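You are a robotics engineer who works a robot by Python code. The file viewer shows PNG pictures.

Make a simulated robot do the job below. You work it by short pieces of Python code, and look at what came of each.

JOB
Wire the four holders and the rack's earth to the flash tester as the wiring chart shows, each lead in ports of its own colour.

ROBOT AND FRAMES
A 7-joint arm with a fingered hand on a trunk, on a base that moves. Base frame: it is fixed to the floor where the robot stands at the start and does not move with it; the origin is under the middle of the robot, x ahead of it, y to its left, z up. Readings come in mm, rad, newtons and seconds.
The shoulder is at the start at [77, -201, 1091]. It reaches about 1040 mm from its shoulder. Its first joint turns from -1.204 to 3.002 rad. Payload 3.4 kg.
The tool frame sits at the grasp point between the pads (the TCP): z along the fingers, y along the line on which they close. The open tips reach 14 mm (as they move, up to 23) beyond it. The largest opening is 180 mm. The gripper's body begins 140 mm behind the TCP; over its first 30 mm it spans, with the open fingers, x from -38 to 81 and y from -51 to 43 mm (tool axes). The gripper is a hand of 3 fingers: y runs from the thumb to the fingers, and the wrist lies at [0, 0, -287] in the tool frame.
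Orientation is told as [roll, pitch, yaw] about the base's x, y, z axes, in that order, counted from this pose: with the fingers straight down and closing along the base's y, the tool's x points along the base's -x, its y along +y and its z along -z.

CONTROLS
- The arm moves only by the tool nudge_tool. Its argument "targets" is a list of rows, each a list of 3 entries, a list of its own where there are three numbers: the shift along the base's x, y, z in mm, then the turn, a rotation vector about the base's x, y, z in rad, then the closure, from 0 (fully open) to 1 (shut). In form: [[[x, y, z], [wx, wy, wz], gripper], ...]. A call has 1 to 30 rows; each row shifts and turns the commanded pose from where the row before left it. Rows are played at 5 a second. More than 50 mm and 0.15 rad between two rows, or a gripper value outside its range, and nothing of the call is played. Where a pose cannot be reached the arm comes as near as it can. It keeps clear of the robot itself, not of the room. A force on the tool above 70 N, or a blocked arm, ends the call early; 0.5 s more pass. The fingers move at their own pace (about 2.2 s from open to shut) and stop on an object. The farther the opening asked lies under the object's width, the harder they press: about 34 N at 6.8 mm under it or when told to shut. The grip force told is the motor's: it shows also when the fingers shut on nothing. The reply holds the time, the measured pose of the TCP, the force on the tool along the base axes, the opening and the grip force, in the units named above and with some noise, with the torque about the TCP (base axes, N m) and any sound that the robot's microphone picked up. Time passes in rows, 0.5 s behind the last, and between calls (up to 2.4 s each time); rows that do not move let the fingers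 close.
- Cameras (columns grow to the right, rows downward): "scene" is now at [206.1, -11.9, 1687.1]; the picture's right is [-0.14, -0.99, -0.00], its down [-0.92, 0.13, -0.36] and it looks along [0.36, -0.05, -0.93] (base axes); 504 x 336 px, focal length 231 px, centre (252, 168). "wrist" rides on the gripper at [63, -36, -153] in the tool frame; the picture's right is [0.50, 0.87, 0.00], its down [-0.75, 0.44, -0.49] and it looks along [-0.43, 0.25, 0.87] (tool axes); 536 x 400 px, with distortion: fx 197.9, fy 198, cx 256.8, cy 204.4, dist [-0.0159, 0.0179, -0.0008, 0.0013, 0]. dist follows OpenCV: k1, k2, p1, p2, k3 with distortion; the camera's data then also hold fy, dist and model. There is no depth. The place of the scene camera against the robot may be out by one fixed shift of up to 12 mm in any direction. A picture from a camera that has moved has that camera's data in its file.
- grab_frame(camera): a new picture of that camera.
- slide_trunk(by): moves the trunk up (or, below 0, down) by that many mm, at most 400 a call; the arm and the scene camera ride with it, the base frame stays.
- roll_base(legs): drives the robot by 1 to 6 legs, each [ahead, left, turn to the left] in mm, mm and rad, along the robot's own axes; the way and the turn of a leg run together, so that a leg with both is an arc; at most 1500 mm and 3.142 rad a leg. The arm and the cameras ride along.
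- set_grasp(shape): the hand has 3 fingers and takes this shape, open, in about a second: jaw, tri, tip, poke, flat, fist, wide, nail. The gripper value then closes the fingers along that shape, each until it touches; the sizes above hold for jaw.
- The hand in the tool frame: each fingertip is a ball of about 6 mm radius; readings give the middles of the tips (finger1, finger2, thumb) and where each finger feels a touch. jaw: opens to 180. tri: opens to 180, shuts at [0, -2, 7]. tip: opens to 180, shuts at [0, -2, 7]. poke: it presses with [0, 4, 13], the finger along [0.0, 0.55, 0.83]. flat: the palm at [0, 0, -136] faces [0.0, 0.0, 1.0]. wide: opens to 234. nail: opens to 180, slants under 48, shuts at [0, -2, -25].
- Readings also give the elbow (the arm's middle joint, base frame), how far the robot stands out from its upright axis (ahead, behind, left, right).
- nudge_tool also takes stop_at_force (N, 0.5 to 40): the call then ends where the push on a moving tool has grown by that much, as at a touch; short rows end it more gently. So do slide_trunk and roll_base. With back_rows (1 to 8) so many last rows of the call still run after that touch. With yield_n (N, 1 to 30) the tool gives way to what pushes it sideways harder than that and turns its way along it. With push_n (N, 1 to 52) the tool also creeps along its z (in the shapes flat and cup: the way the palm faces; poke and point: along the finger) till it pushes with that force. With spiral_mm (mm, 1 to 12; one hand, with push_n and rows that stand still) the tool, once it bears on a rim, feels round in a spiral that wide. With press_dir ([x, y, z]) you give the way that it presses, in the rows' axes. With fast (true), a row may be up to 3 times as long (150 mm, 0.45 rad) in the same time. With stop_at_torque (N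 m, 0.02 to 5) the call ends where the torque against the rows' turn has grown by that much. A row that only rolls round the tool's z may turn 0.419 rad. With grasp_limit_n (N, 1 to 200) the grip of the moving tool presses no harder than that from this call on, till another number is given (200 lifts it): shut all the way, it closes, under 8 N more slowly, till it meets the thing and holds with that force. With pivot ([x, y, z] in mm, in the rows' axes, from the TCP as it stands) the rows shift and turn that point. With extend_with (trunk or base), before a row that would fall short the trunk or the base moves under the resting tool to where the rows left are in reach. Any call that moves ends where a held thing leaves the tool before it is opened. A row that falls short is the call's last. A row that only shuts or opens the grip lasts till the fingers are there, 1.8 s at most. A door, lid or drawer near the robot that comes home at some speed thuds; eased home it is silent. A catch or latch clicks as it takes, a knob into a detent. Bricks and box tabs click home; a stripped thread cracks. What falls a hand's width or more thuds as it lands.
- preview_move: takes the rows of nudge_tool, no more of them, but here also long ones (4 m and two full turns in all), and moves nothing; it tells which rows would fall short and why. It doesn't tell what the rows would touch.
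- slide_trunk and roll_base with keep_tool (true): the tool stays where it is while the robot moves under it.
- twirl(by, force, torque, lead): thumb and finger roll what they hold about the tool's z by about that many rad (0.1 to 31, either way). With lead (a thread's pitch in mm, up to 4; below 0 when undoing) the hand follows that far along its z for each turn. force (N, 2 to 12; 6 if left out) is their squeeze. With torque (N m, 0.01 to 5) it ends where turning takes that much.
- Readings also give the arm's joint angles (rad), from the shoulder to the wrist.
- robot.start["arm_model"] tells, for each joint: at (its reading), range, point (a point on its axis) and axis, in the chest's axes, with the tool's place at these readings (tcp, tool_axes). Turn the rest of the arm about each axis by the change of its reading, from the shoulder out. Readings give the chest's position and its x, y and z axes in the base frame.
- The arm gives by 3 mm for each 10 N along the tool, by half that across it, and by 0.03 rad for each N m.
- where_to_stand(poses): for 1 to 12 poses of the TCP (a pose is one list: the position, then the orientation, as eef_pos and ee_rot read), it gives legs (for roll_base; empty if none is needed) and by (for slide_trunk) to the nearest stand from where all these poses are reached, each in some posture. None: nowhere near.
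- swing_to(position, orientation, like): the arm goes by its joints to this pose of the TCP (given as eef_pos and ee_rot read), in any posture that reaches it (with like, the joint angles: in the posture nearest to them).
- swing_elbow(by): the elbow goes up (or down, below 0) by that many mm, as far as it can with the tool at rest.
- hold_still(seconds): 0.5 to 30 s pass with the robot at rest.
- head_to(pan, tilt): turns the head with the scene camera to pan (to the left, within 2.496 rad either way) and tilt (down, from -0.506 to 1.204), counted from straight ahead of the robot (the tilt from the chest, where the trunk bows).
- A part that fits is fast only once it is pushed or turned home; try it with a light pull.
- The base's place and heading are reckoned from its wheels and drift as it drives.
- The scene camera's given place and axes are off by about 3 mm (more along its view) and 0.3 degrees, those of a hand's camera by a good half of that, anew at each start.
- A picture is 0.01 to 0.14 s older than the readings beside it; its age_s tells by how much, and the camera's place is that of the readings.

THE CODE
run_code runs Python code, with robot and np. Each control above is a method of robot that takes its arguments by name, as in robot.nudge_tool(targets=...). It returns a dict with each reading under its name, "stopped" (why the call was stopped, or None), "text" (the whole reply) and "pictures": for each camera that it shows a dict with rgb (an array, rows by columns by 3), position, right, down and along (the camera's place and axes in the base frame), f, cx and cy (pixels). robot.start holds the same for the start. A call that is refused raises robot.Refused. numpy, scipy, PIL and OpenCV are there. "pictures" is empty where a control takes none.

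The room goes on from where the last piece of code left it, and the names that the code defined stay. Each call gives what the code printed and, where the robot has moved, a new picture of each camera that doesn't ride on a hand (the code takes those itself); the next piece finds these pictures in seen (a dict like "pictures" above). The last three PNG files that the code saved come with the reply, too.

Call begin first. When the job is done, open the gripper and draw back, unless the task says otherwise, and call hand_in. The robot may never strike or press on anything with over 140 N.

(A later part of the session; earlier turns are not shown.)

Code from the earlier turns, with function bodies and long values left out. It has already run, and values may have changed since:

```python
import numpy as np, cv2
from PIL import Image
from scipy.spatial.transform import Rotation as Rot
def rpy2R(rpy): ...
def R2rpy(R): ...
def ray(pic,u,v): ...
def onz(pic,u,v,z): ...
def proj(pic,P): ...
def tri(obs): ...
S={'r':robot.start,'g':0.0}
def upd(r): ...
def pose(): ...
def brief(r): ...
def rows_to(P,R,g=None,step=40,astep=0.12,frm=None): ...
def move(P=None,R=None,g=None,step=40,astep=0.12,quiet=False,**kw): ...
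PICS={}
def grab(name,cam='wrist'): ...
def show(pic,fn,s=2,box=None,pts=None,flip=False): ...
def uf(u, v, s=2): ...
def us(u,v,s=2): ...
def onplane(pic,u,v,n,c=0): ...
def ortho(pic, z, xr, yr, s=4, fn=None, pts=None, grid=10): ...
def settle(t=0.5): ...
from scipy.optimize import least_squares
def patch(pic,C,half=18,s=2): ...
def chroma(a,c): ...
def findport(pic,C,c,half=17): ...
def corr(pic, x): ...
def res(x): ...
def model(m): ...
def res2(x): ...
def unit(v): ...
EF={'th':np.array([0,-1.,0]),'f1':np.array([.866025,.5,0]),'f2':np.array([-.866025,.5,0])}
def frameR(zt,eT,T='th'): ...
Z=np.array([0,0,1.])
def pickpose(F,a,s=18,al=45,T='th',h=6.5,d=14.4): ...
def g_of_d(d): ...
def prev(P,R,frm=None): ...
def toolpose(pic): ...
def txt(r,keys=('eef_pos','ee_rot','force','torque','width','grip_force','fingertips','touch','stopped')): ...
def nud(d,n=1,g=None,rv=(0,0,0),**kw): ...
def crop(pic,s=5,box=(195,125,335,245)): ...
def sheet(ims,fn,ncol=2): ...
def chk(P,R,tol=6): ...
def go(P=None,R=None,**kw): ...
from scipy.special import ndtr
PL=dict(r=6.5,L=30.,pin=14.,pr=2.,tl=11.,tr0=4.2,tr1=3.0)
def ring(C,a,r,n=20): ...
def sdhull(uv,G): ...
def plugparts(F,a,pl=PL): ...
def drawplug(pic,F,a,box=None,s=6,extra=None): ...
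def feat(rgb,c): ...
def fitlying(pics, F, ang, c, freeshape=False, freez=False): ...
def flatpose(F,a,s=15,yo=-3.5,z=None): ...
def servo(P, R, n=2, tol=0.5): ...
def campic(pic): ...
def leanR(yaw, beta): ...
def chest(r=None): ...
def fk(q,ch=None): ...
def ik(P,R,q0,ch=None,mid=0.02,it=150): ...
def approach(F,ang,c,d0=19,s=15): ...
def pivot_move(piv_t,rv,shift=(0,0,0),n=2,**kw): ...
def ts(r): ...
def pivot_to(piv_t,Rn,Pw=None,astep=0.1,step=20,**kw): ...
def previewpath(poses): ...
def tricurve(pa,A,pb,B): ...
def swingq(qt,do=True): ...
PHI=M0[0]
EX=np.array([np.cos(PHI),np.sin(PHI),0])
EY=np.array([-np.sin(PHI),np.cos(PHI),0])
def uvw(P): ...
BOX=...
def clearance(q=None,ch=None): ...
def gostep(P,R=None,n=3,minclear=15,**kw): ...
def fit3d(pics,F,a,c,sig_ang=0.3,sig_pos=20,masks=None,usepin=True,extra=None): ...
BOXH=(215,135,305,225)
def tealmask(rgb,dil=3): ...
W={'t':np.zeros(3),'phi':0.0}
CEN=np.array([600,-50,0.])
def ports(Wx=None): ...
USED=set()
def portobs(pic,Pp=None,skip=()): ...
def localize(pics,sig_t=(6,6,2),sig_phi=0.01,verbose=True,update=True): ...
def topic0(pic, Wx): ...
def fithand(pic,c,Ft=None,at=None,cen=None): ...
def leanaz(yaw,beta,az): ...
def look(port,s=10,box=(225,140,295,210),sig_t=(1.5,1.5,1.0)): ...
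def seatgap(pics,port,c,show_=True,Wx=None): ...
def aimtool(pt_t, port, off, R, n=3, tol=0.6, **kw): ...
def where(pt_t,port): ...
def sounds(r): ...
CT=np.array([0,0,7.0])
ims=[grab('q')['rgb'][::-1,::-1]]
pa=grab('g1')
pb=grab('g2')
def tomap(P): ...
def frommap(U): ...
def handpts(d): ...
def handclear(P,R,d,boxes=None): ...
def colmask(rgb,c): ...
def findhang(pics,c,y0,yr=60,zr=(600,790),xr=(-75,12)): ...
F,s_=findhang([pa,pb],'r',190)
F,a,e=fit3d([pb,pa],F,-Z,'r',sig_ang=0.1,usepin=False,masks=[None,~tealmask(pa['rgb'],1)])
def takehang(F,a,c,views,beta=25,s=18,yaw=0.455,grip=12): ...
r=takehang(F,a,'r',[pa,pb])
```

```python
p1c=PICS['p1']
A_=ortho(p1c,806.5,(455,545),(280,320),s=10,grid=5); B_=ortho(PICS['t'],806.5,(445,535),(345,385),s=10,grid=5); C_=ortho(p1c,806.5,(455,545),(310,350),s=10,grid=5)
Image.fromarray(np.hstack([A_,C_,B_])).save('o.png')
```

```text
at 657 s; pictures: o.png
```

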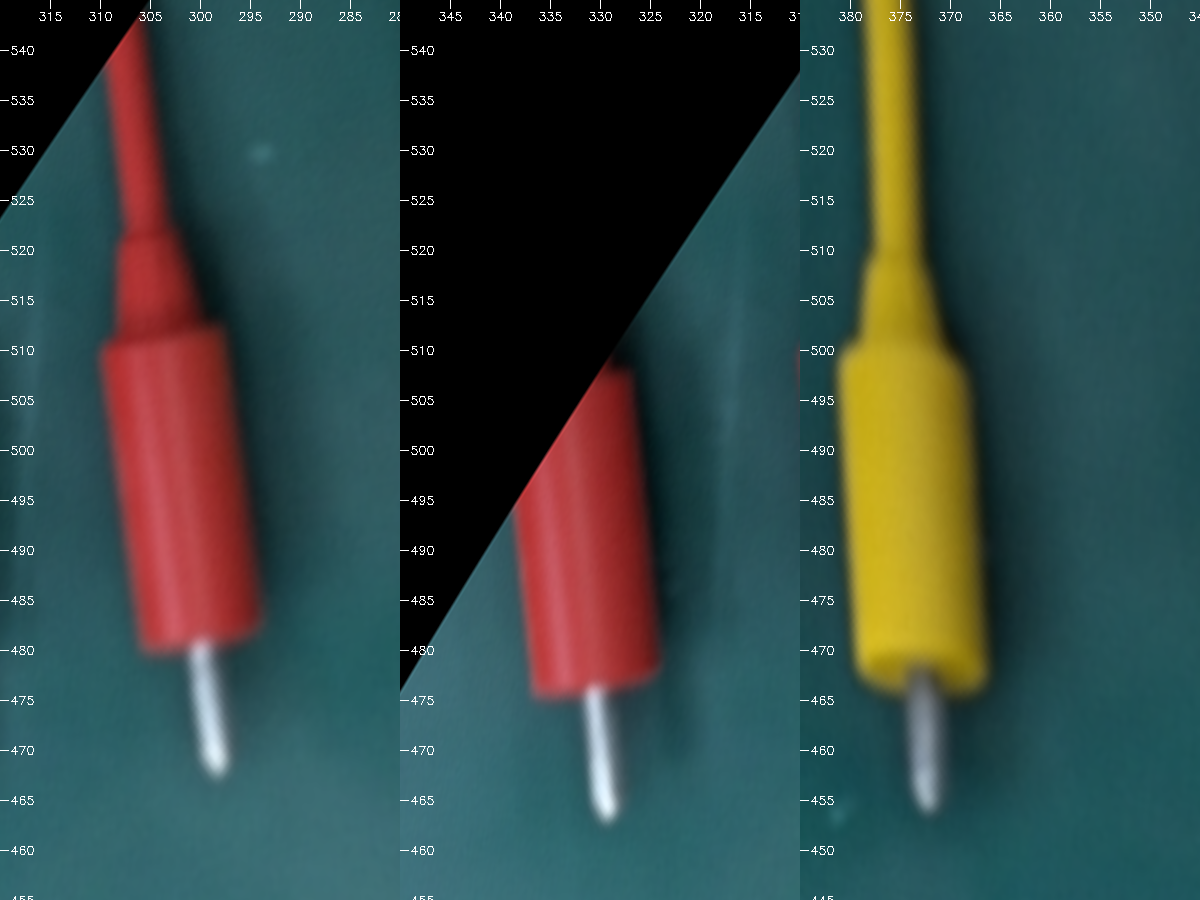

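```python
PL.update(r=6.05,tl=10.,tr0=4.2,tr1=2.9)
def touchcentre(n=4):
    cs=[]
    for i in range(n):
        r=settle(0.5); t=r.get('touch')
        if t and all(x is not None for x in t):
            t=np.array(t); A=np.c_[2*t[:,:2],np.ones(3)]; c0=t.mean(0)
            sol=least_squares(lambda c:np.hypot(*(t[:,:2]-c).T)-6.0,c0[:2]); cs.append([*sol.x,c0[2]])
    return np.mean(cs,0) if cs else np.array([0,0,6.5])
def fithand(pics,c,cen,s0=18,sig_s=2.0,a0=(0,0)):
    rgb=np.mean([p_['rgb'].astype(float) for p_ in pics],0); cp=campic({'rgb':rgb.astype(np.uint8)})
    U,V=np.meshgrid(np.arange(240,277),np.arange(163,212)); Gd=np.stack([U.ravel(),V.ravel()],1).astype(float)
    a_=rgb[V.ravel(),U.ravel()]; R_,G_,B_=a_.T; s_=a_.sum(1)+10
    f={'r':(R_-G_),'y':(R_-B_),'g':(G_-B_)}[c]/s_
    core=(np.hypot(Gd[:,0]-257.5,Gd[:,1]-191)<3.5); hi=np.median(f[core]); lo=np.percentile(f[Gd[:,1]>178],30)
    # undo the non-linear mixing of a dark plug with a brighter ground, roughly
    m=np.clip((f-lo)/(hi-lo),0,1)
    gap=np.argmax(m.reshape(U.shape)[14:20,10:-10].sum(0))+250
    occl=(Gd[:,1]<189)&(np.abs(Gd[:,0]-gap)>0.6)|((Gd[:,1]<189)&(Gd[:,1]>175.5))
    def parts(x):
        a=unit([x[0],x[1],1]); C=np.array([x[3],x[4],cen[2]]); F=C+a*x[2]; N=F-a*40; b=unit([x[5],x[6],1])
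        body,tap,pin=plugparts(F,a); cab=np.vstack([ring(N,b,2.2,10),ring(N-b*22,b,2.2,10)]); return F,a,(body,tap,cab)
    def rs(x):
        F,a,ps=parts(x); sd=np.min([sdhull(proj(cp,p_),Gd) for p_ in ps],0); cov=ndtr(-sd/0.9); d=cov-m
        d=np.where(occl&(d>0),0,d)*np.where(Gd[:,1]<176,1.5,1)
        return np.concatenate([d*3,[(x[0]-a0[0])/0.15,(x[1]-a0[1])/0.15,(x[2]-s0)/sig_s,(x[3]-cen[0])/0.2,(x[4]-cen[1])/0.2,x[5]/1.0,x[6]/1.0]])
    best=None
    for b0 in ((0,0),(0.4,0.3),(0.2,-0.4)):
        sol=least_squares(rs,[a0[0],a0[1],s0,cen[0],cen[1],*b0],loss='soft_l1',x_scale=[.03,.03,1,1,1,.1,.1])
        if best is None or sol.cost<best.cost: best=sol
    F,a,ps=parts(best.x); im=drawplug(cp,F,a,(233,155,283,215),9)
    return F,a,best.x,im
r=gostep([350,185,900],leanaz(0.455,0.2,np.pi+PHI),n=2,step=25)
r=gostep([470,60,960],leanaz(0.455,0.1,np.pi+PHI),n=2,step=25); print(r['joint angles'],r['elbow'])
cen=touchcentre(); print('cen',cen)
pics=[grab('ih') for i in range(3)]; localize(pics[:1])
Ft,at,x,im=fithand(pics,'r',cen,19); print(Ft,at,x,'tip',Ft+14*at)
F0,a0_,x0,im0=fithand([PICS['l1']],'r',np.array([-.3,.3,6.5]),17); print('first plug',F0+14*a0_,x0)
sheet([im,im0],'o.png'); show(pics[0],'w.png',s=2,flip=True)
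```

```text
[1.642, 0.7, -1.515, 1.897, 1.496, -1.602, -0.845] [217.4, -224.8, 1217.1]
cen [-1.023 -0.123  6.392]
ports [['Ay', 'By', 'Br', '2y', '2r', 'Cy', 'Cr', '3y', '3r']] shift [1.157 0.05  1.306 0.001] rms px 0.06
[13.696  2.006 25.209] [0.614 0.07  0.786] [ 0.781  0.089 23.931 -0.993  0.333  0.024  0.243] tip [22.29   2.984 36.218]
first plug [ 4.387  0.851 35.427] [ 0.165  0.018 15.323 -0.392  0.339  0.18   0.02 ]
at 665 s; pictures: scene, o.png, w.png
```

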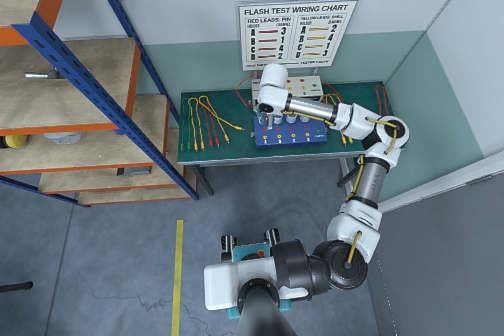

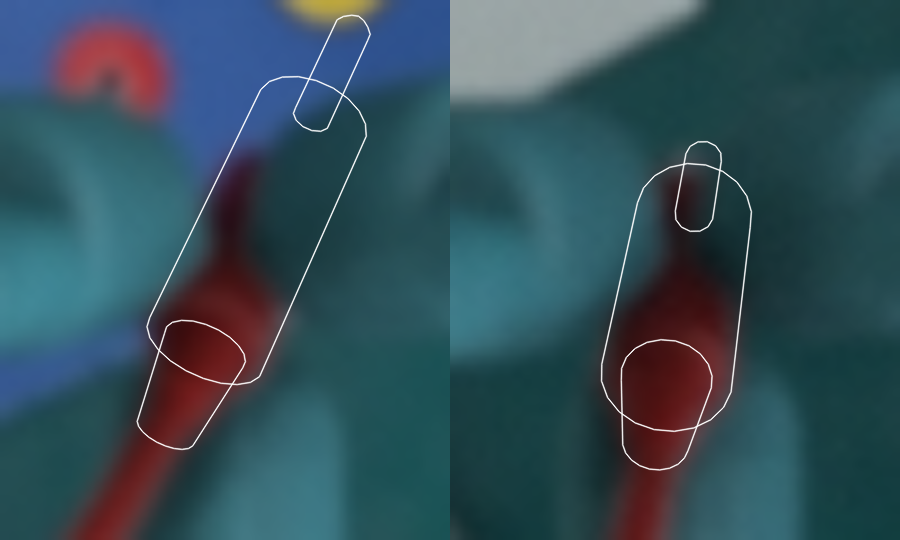

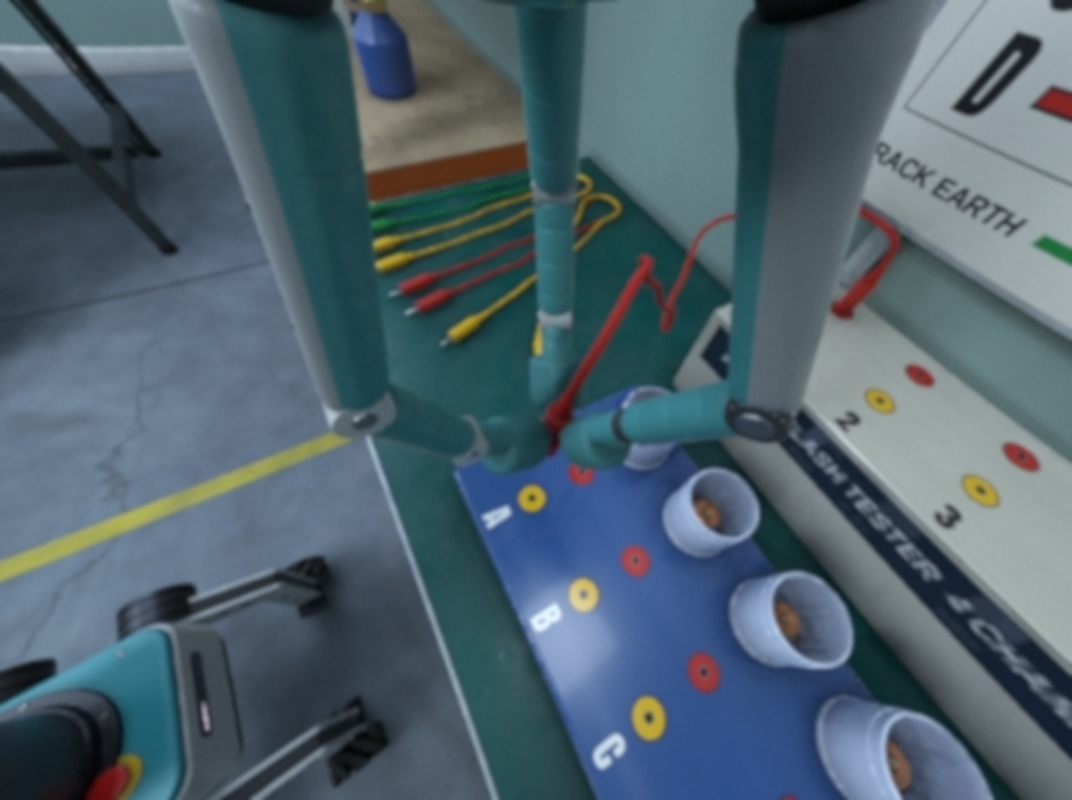

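```python
def fithand(pics,c,cen,s0=18,sig_s=2.0,a0=(0.05,0.03)):
    rgb=np.mean([p_['rgb'].astype(float) for p_ in pics],0); cp=campic({'rgb':rgb.astype(np.uint8)})
    U,V=np.meshgrid(np.arange(243,273),np.arange(166,212)); Gd=np.stack([U.ravel(),V.ravel()],1).astype(float)
    a_=rgb[V.ravel(),U.ravel()]; R_,G_,B_=a_.T; s_=a_.sum(1)+10
    f={'r':(R_-G_),'y':(R_-B_),'g':(G_-B_)}[c]/s_
    core=(np.hypot(Gd[:,0]-257.5,Gd[:,1]-190)<3.5); hi=np.median(f[core]); lo=np.percentile(f[Gd[:,1]>178],30)
    m=np.clip((f-lo)/(hi-lo)*1.15-0.05,0,1)
    gap=np.argmax(m.reshape(U.shape)[10:17,7:-7].sum(0))+250
    keep=(Gd[:,1]>=183)|(np.abs(Gd[:,0]-gap)<5); Gd=Gd[keep]; m=m[keep]
    top=Gd[:,1]<178; m[top]=np.clip(m[top]/max(0.3,np.percentile(m[(Gd[:,1]>173)&(Gd[:,1]<179)&(np.abs(Gd[:,0]-gap)<1.5)],80)),0,1)
    occl=(Gd[:,1]<188)&((np.abs(Gd[:,0]-gap)>0.6)|(Gd[:,1]>176.5))
    def parts(x):
        a=unit([x[0],x[1],1]); C=np.array([x[3],x[4],cen[2]]); F=C+a*x[2]; N=F-a*40; b=unit([x[5],x[6],1])
        body,tap,pin=plugparts(F,a); cab=np.vstack([ring(N,b,2.2,10),ring(N-b*25,b,2.2,10)]); return F,a,(body,tap,cab)
    def rs(x):
        F,a,ps=parts(x); sd=np.min([sdhull(proj(cp,p_),Gd) for p_ in ps],0); cov=ndtr(-sd/0.9); d=cov-m
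        d=np.where(occl&(d>0),0,d)*np.where(Gd[:,1]<177,2.0,1)
        return np.concatenate([d*2,[(x[0]-a0[0])/0.12,(x[1]-a0[1])/0.12,(x[2]-s0)/sig_s,(x[3]-cen[0])/0.2,(x[4]-cen[1])/0.2,x[5]/1.0,x[6]/1.0]])
    best=None
    for b0 in ((0,0),(0.4,0.3),(0.2,-0.4)):
        sol=least_squares(rs,[a0[0],a0[1],s0,cen[0],cen[1],*b0],x_scale=[.03,.03,1,1,1,.1,.1])
        if best is None or sol.cost<best.cost: best=sol
    F,a,ps=parts(best.x); im=drawplug(cp,F,a,(233,155,283,215),9)
    return F,a,np.r_[best.x,best.cost],im
T=ports()['Br']; Ri=leanaz(0.455,0.12,np.pi+PHI)
r=gostep(T+EY*32-EX*18+Z*30-Ri@[2,1,38],Ri,n=1,step=20)
pics=[grab('ih') for i in range(3)]; localize(pics[:1])
Ft,at,x,im=fithand(pics,'r',cen,19); print(Ft,at,x,'tip',Ft+14*at)
F0,a0_,x0,im0=fithand([PICS['l1']],'r',np.array([-.3,.3,6.5]),17); print('first plug',F0+14*a0_,x0)
sheet([im,im0],'o.png')
```

```text
ports [['By', 'Br', '2y', '2r', 'Cy', 'Cr', '3y']] shift [-0.935 -0.361  0.147 -0.001] rms px 0.07
[ 3.699  2.926 27.079] [0.217 0.128 0.968] [ 0.224  0.133 21.377 -0.936  0.183  0.282  0.204 71.025] tip [ 6.735  4.722 40.627]
first plug [ 4.575  0.766 35.358] [ 0.171  0.015 15.28  -0.362  0.347  0.037  0.075 13.521]
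at 666 s; pictures: scene, o.png
```

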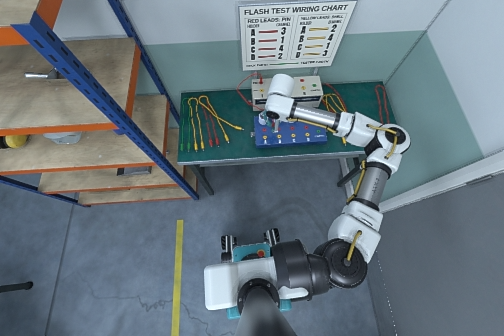

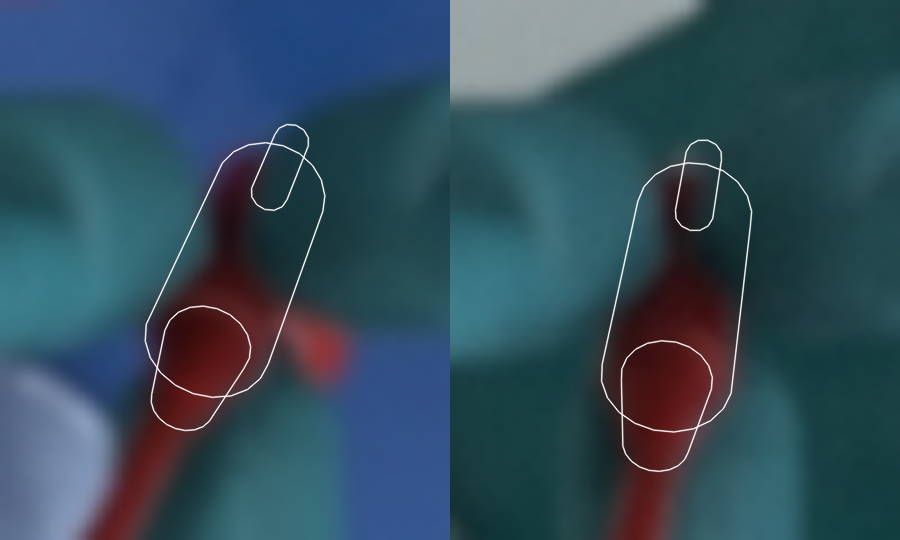

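```python
T=ports()['By']; TIP=np.array([6,4,40.])
r=gostep(T+EY*8-EX*24+Z*12-Ri@TIP,Ri,n=1,step=15)
ims=[]
for k in range(3):
    pics=[grab('ih') for i in range(2)]; cen=touchcentre(2)
    Ft,at,x,im=fithand(pics,'r',cen,20); print(cen,x,'tip',Ft+14*at); ims.append(im)
    if k<2:
        nud([0,0,0],2,grasp_limit_n=4); r=nud([0,0,0],4,grasp_limit_n=16); ts(r); settle(2)
r=nud([0,0,0],1,grasp_limit_n=13)
TIP=Ft+14*at
d,pic=aimtool(TIP,'By',EY*8-EX*24+Z*5,Ri,n=1); print(d)
r=nud([0,0,-10],16,stop_at_force=2); r=settle(0.5); print(r.get('mean force')); d,pic=where(TIP,'By'); print('touch',d)
r=nud([0,0,6],2)
sheet(ims,'o.png',3)
```

```text
[-1.004  0.079  6.383] [ 0.174  0.12  22.257 -0.997  0.046  0.549  0.179 17.787] tip [ 5.185  4.316 41.853]
F [1.0, -0.1, -0.1] w 11.5 gf 15.1 tips [[7, 6, 6], [-11, 4, 6], [1, -9, 6]] touch [[3.8, 3.5, 6.9], [-6.9, 3.1, 6.4], [-0.4, -5.4, 6.0]] 
[-1.256  1.     6.317] [ 0.177  0.1   21.783 -1.292  0.887  0.266  0.169 20.485] tip [ 4.921  4.38  41.382]
F [0.7, -0.2, 1.1] w 10.9 gf 16.4 tips [[7, 5, 6], [-9, 4, 6], [0, -9, 5]] touch [[4.3, 3.0, 6.9], [-5.7, 4.7, 5.9], [-0.2, -5.0, 6.0]] 
[-1.291  1.243  6.433] [ 0.143  0.095 22.026 -1.34   1.034  0.28   0.163 19.365] tip [ 3.749  4.41  41.938]
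[-0.688 -0.619  0.269]
[0.17, -0.18, 1.05]
touch [-24.263   8.999  -1.571]
at 686 s; pictures: scene, o.png
```

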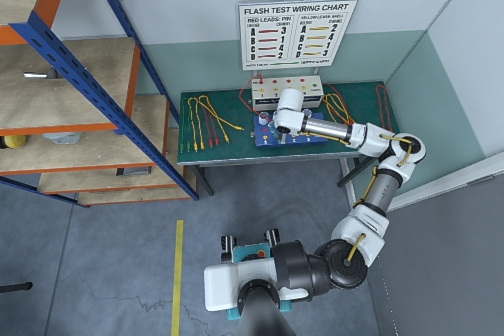

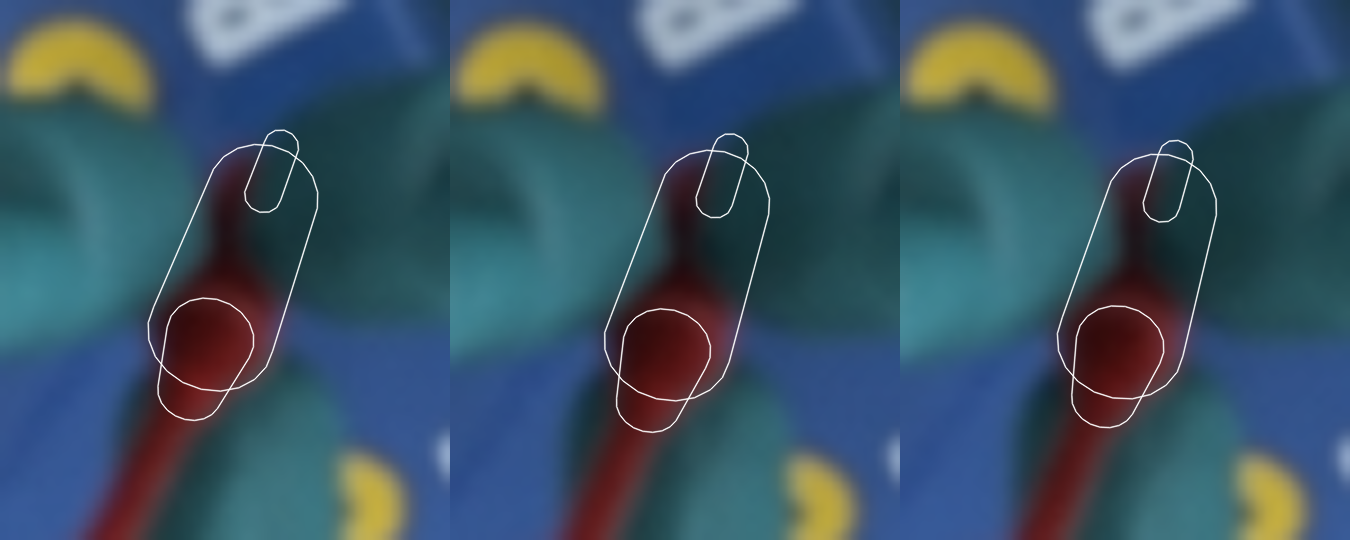

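```python
import inspect
p=grab('now'); show(p,'a.png',2); s=grab('sc','scene'); show(s,'b.png',2)
print(pose(), S['force'] if 'force' in S else None)
```

```text
(array([442. ,   3.2, 882.2]), array([[-0.89 , -0.441,  0.114],
       [-0.444,  0.896, -0.003],
       [-0.101, -0.054, -0.993]])) None
at 686 s; pictures: a.png, b.png
```

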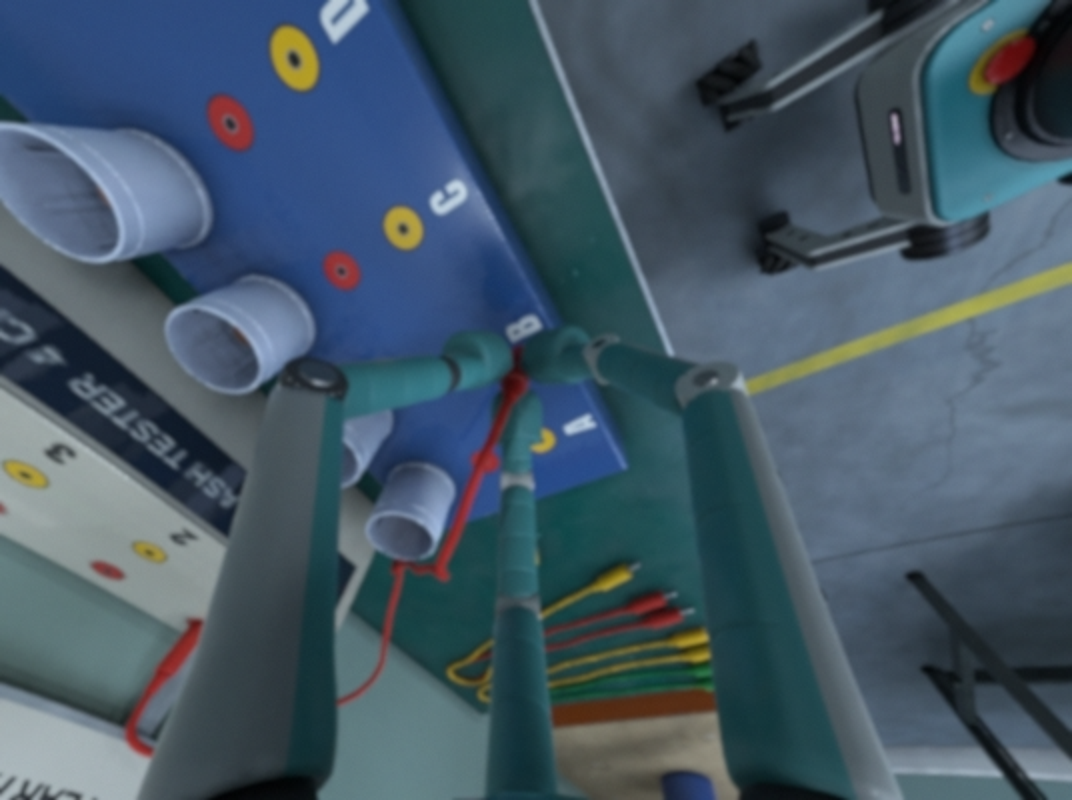

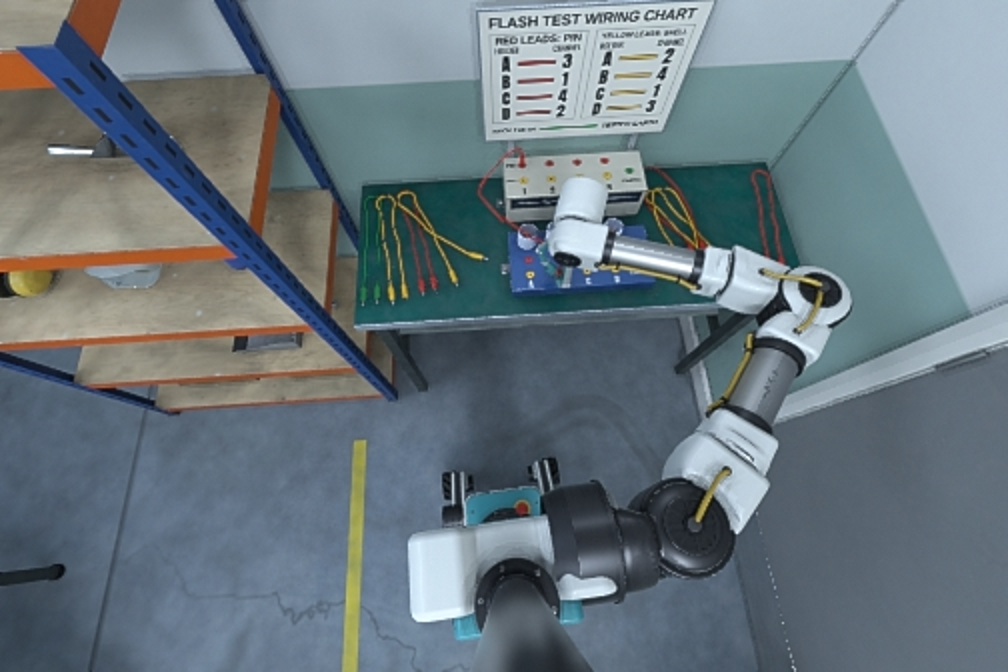

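```python
print(S.keys())
TIP=np.array([2.8,2.8,40.5]); AX=unit([0.11,0.06,1])
def Rvert(AX,yaw):
    # tool orientation with given yaw such that AX (tool) points straight down
    R0=rpy2R([0,0,yaw]); a=R0@AX; v=np.cross(a,-Z); s=np.linalg.norm(v)
    return R0 if s<1e-6 else Rot.from_rotvec(v/s*np.arcsin(s)).as_matrix()@R0
Ri=Rvert(AX,0.455); print(R2rpy(Ri), Ri[:,2])
nud(Z*12,2)
T=ports()['Br']; print(T)
go(T+Z*10-Ri@TIP,Ri,step=15)
d,pic=aimtool(TIP,'Br',Z*4,Ri); print(d)
r=settle(1); txt(r)
d,im,pic=look('Br'); ims=[im]
sheet(ims,'o.png',1); show(pic,'a.png',2)
```

```text
dict_keys(['r', 'g'])
[-0.06  -0.109  0.458] [ 0.124 -0.006 -0.992]
[505.22   -6.223 837.584]
[ 0.545 -0.217 -0.917]
eef_pos [503.7, -7.7, 881.6] | ee_rot [-0.061, -0.116, 0.457] | force [0.0, 0.4, 0.2] | torque [-0.01, 0.0, -0.02] | width 11.4 | grip_force 13.6 | fingertips [[6.8, 5.2, 6.0], [-8.9, 4.3, 6.3], [0.4, -8.6, 5.2]] | touch [[3.9, 3.2, 6.9], [-6.0, 3.1, 6.4], [-0.3, -6.1, 5.7]] | stopped None
ports [['Ar', 'By', '2r', 'Cy', 'Cr', '3y', '3r']] shift [-0.076  0.702 -0.867  0.001] rms px 0.09
tip-port [ 0.574 -0.336  3.148] axis [ 0.01  0.   -1.  ]
at 692 s; pictures: scene, o.png, a.png
```

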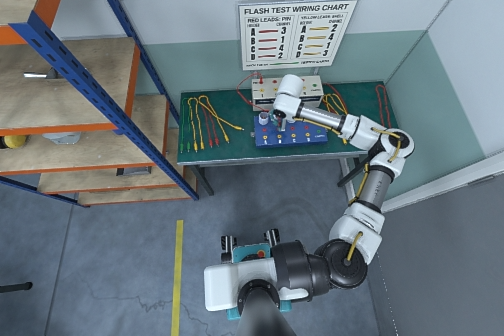

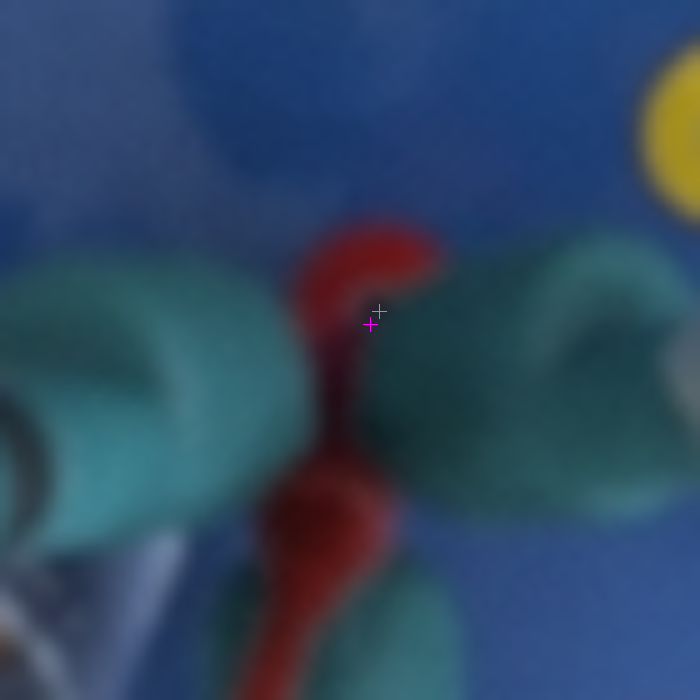

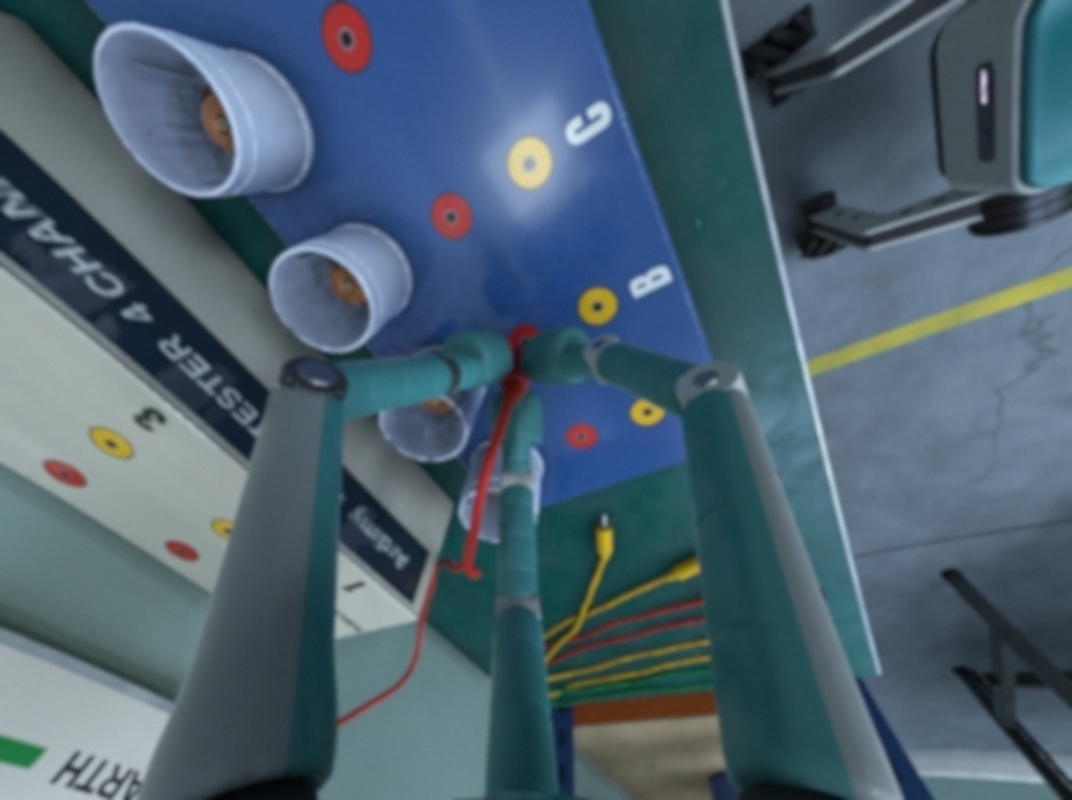

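```python
r=nud([-0.4,0.3,-12],12,stop_at_force=2.5); txt(r)
r=settle(1); txt(r)
d,im,pic=look('Br'); sheet([im],'o.png',1)
```

```text
eef_pos [502.7, -8.8, 873.8] | ee_rot [-0.061, -0.116, 0.457] | force [-0.1, 0.3, -0.2] | torque [0.01, 0.0, -0.01] | width 10.7 | grip_force 12.5 | fingertips [[6.8, 5.2, 6.0], [-8.9, 4.3, 6.3], [0.4, -8.6, 5.2]] | touch [[3.7, 2.9, 7.2], [-5.8, 2.8, 5.8], [0.4, -6.2, 6.2]] | stopped stopped in row 10: the force on the tool changed by as much as was asked; the commanded pose now lies on the row's line, as far along as the tool got
eef_pos [502.8, -8.8, 874.0] | ee_rot [-0.061, -0.116, 0.457] | force [-0.1, 0.5, -0.8] | torque [-0.01, 0.0, 0.01] | width 10.3 | grip_force 12.9 | fingertips [[6.8, 5.2, 6.0], [-8.9, 4.3, 6.3], [-0.8, -9.0, 7.1]] | touch [[4.6, 3.3, 6.7], [-5.3, 3.7, 6.1], [-0.2, -5.7, 5.8]] | stopped None
ports [['Ay', 'Ar', 'By', '2r', 'Cy', 'Cr', '3y']] shift [-1.551  0.754 -0.532  0.   ] rms px 0.08
tip-port [-0.327 -0.796 -3.383] axis [ 0.009  0.002 -1.   ]
at 695 s; pictures: scene, o.png
```

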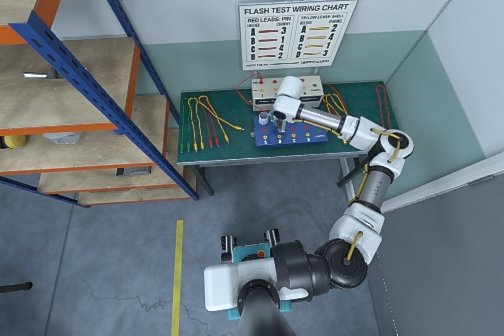

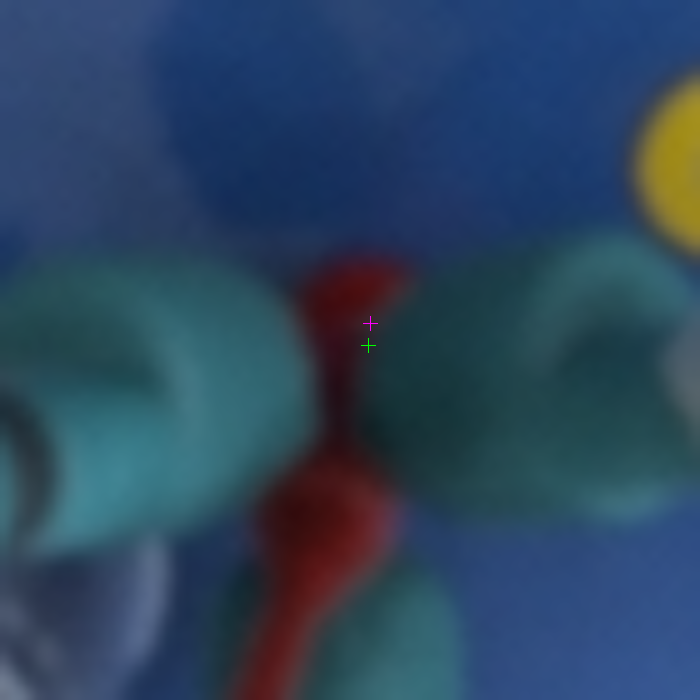

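```python
ims=[]
for i in range(5):
    r=nud([0,0,-3],3,stop_at_force=5); r=settle(0.6)
    d,im,pic=look('Br',s=6); ims.append(im); print(i,r['force'],r['torque'],r['width'],r['touch'])
    if r['force'][2]>6 or np.hypot(*r['force'][:2])>3: break
sheet(ims,'o.png',3)
```

```text
ports [['Ay', 'Ar', 'By', 'Cy', 'Cr', '3y']] shift [-0.451  0.716 -1.137  0.003] rms px 0.18
tip-port [-0.469 -0.527 -4.404] axis [ 0.012 -0.001 -1.   ]
0 [0.2, 1.5, 3.5] [0.02, -0.03, 0.02] 10.7 [[3.8, 3.4, 6.9], [-5.1, 3.9, 5.9], [0.3, -7.0, 5.5]]
ports [['Ay', 'Ar', 'By', 'Cy', 'Cr', '3y']] shift [-0.971 -0.147 -1.656  0.001] rms px 0.1
tip-port [ 0.227 -0.544 -6.96 ] axis [ 0.011 -0.    -1.   ]
1 [-0.2, 0.2, 3.4] [0.02, 0.03, -0.04] 10.4 [[3.7, 3.0, 6.4], [-6.6, 2.6, 6.1], [0.3, -6.0, 6.6]]
ports [['Ay', 'Ar', 'By', '2r', 'Cy', 'Cr', '3y']] shift [ 1.142  1.119 -0.112  0.003] rms px 0.15
tip-port [ 0.092  0.129 -8.59 ] axis [ 0.014 -0.    -1.   ]
2 [-0.9, -0.3, 6.5] [0.0, -0.03, 0.01] 11.8 [[4.5, 3.6, 7.1], [-5.8, 2.4, 6.3], [-0.4, -6.4, 5.3]]
at 701 s; pictures: scene, o.png
```

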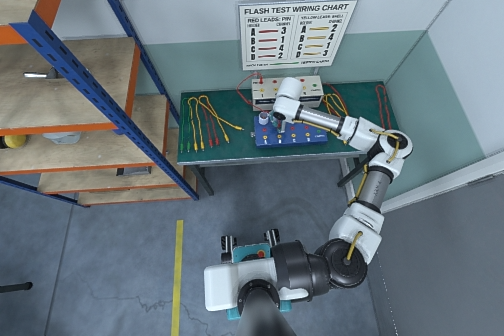

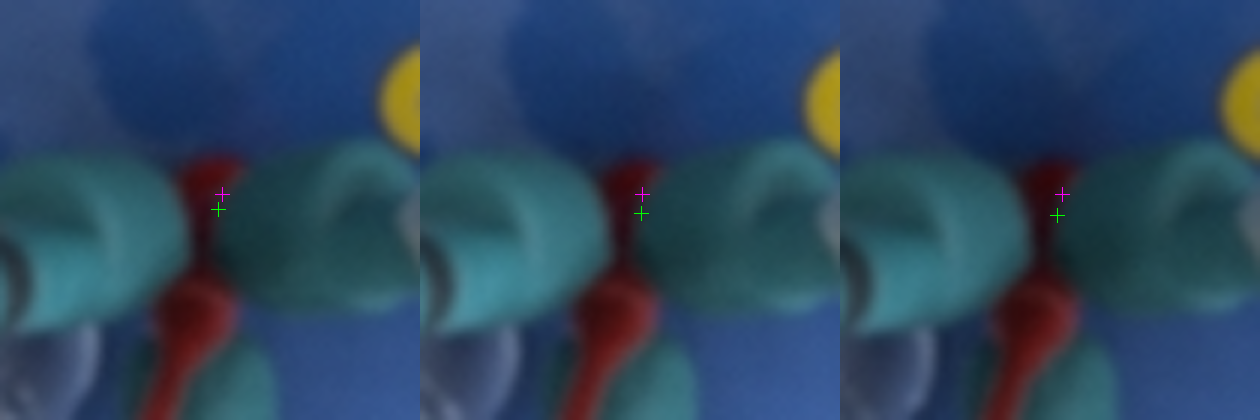

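```python
ims=[]
for i in range(9):
    f=np.array(r['force']); 
    r=nud([f[0]*0.4,f[1]*0.4,-2.5],3,stop_at_force=6); sounds(r); r=settle(0.6)
    d,im,pic=look('Br',s=5); ims.append(im); print(i,r['force'],r['torque'],r['width'],r['touch'])
    if r['force'][2]>14 or np.hypot(*r['force'][:2])>4 or d[2]<-17: break
sheet(ims,'o.png',3)
```

```text
ports [['Ay', 'Ar', 'By', '2r', 'Cy', 'Cr', '3y']] shift [-0.568  2.31  -0.57   0.002] rms px 0.05
tip-port [ 0.686  0.099 -9.454] axis [ 0.012  0.001 -1.   ]
0 [-0.9, 1.2, 8.7] [-0.01, 0.0, 0.02] 12.2 [[3.1, 2.8, 5.7], [-6.3, 3.3, 5.9], [0.1, -6.2, 5.6]]
ports [['Ay', 'Ar', 'By', '2r', 'Cy', 'Cr', '3y']] shift [-0.398  1.2   -1.161  0.002] rms px 0.09
tip-port [  0.335  -0.004 -10.995] axis [ 0.017  0.003 -1.   ]
1 [-0.1, 0.3, 12.2] [0.01, -0.03, 0.03] 12.2 [[3.3, 2.5, 6.3], [-6.2, 3.5, 5.7], [0.1, -5.5, 6.2]]
ports [['Ay', 'Ar', 'By', '2y', '2r', 'Cy', 'Cr', '3y']] shift [-0.303  1.115 -1.544  0.001] rms px 0.1
tip-port [  0.104   0.136 -14.715] axis [ 0.014  0.002 -1.   ]
2 [-0.4, 0.0, 9.1] [0.01, 0.0, 0.06] 12.0 [[4.4, 2.8, 5.8], [-5.8, 2.2, 6.0], [0.3, -5.5, 5.2]]
ports [['Ay', 'Ar', 'By', '2y', '2r', 'Cy', 'Cr', '3y']] shift [-0.512  1.45   0.127  0.002] rms px 0.14
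tip-port [  0.006   0.772 -15.337] axis [ 0.019  0.001 -1.   ]
3 [2.1, -0.4, 12.3] [0.0, -0.04, -0.02] 12.0 [[3.5, 2.4, 5.6], [-6.4, 3.1, 5.5], [0.3, -5.9, 6.3]]
ports [['Ay', 'Ar', 'By', '2y', '2r', 'Cy', 'Cr']] shift [-0.048  1.12  -1.568  0.002] rms px 0.08
tip-port [  0.466   0.62  -15.331] axis [ 0.015  0.002 -1.   ]
4 [-1.2, 0.6, 15.6] [0.0, 0.02, 0.0] 12.8 [[4.4, 2.9, 6.6], [-6.6, 3.0, 5.4], [0.3, -5.8, 6.2]]
at 710 s; pictures: scene, o.png
```

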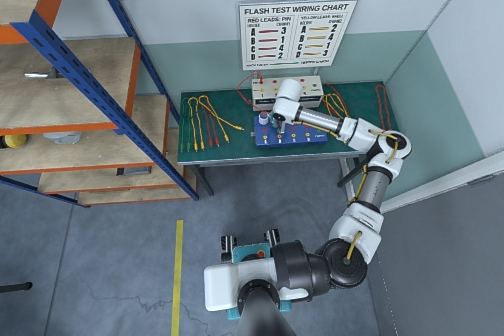

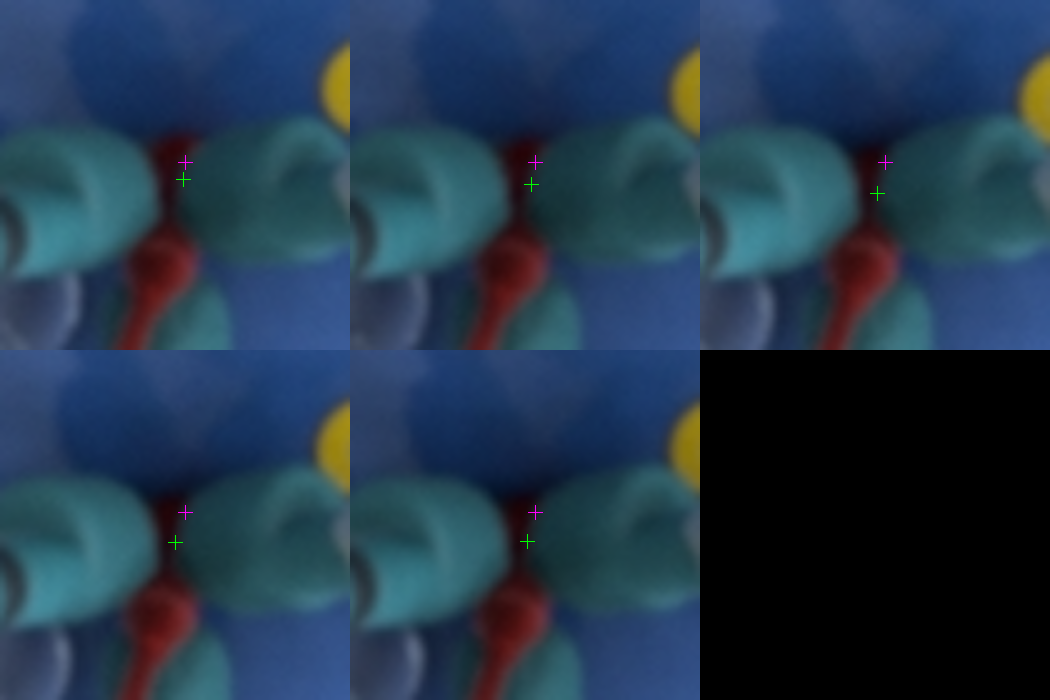

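```python
for i in range(8):
    r=nud([0,0,2.0],2); r=settle(0.5); d,pic=where(TIP,'Br'); print(r['force'],d)
    if r['force'][2]<-2.5: break
r=nud([0,0,-16],16,stop_at_force=16); r=settle(0.5); d,pic=where(TIP,'Br'); print(r['force'],d)
```

```text
[-0.4, 0.1, 12.8] [  0.354   0.64  -15.249]
[1.0, 0.4, 7.6] [  0.096   0.578 -15.033]
[0.1, 0.8, 5.7] [  0.162   0.431 -14.902]
[1.7, 1.4, 4.8] [ -0.098   0.404 -14.714]
[1.1, 1.4, -0.4] [ -0.045  -0.155 -13.907]
[-0.3, 1.6, -4.0] [  0.161  -0.519 -13.38 ]
[0.7, 0.5, 4.2] [  0.387   0.133 -14.422]
at 724 s; pictures: scene
```

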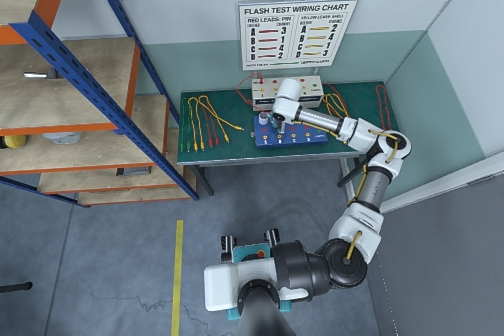

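```python
for i in range(5):
    r=nud([0,0,-2.0],2); r=settle(0.5); d,pic=where(TIP,'Br'); print(r['force'],d)
    if r['force'][2]>12: break
USED.add('Br')
r=nud([0,0,r['force'][2]*0.55],3); r=settle(0.5); print(r['force'])
r=nud([0,0,0],3,g=g_of_d(19)); print(r['force'])
ims=[crop(grab('q'),4,BOXH)]
r=nud([0,0,22],4,stop_at_force=4); print(r['force'],r['stopped'])
r=nud([0,0,0],3,g=g_of_d(28)); ims.append(crop(grab('q'),4,BOXH))
sheet(ims,'o.png',2); show(grab('q'),'a.png',2)
```

```text
[2.0, 0.4, 3.8] [  0.166   0.011 -14.594]
[-0.3, 0.0, 7.0] [  0.245   0.163 -14.791]
[0.0, 0.5, 7.9] [  0.406   0.089 -15.025]
[-1.8, -0.5, 13.7] [  0.68    0.278 -15.529]
[0.3, -1.0, 3.2]
[-0.6, 0.1, 0.4]
[-0.1, -0.5, 0.2] None
at 736 s; pictures: scene, o.png, a.png
```

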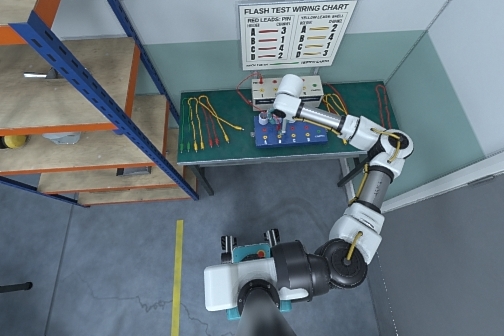

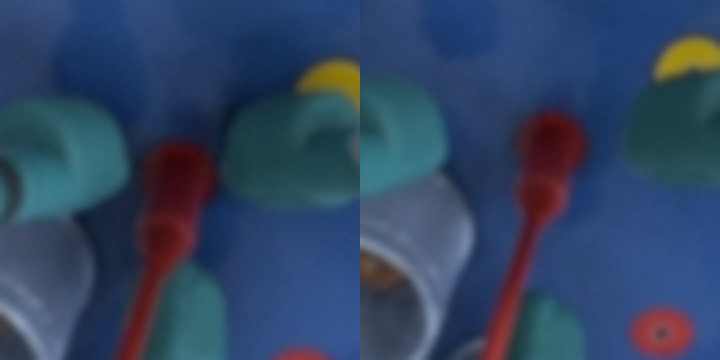

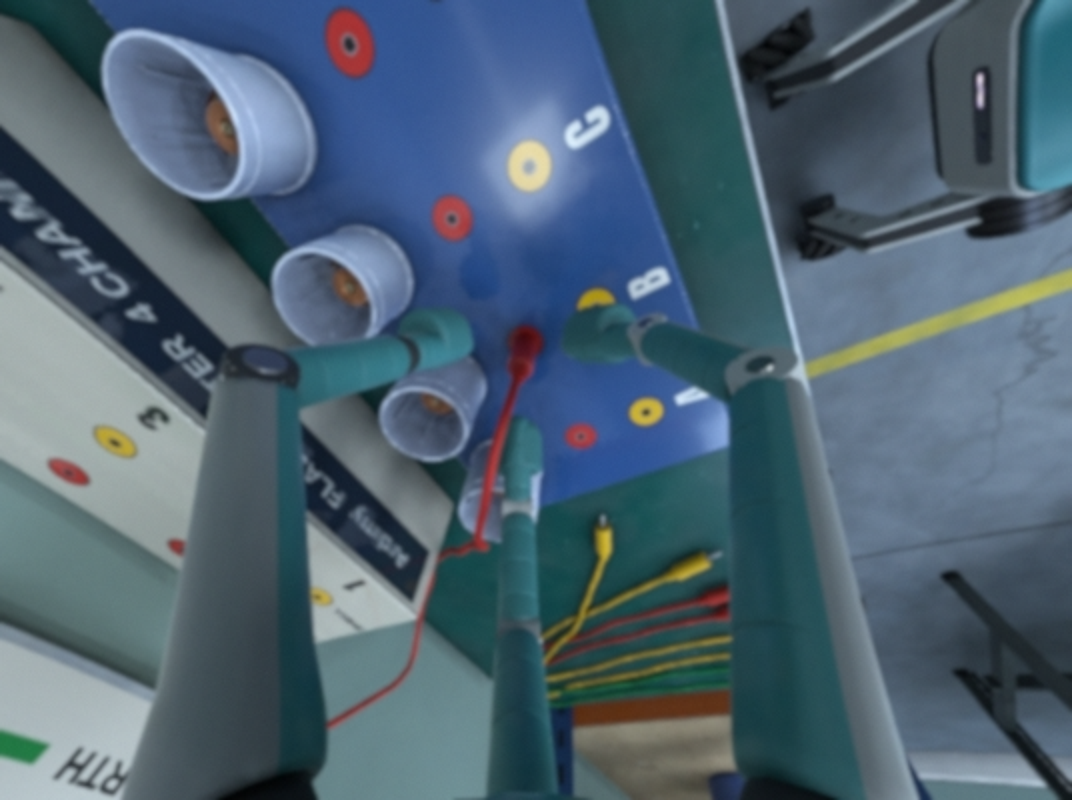

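```python
P,R=pose()
r=nud(-EX*40-EY*25+Z*15,5,stop_at_force=4); print(r['force'],r['stopped'])
r=nud(-EX*40-EY*15+Z*25,3); 
T=ports()['Br']
gostep(T-EX*110+Z*50,leanR(0.455,0.35),n=2)
p=grab('chk'); show(p,'a.png',2); sheet(seatgap([p],'Br','r'),'o.png',2)
print(clearance())
```

```text
[-1.0, 0.0, -0.5] None
(158, 'rackbody', 4)
at 742 s; pictures: scene, a.png, o.png
```

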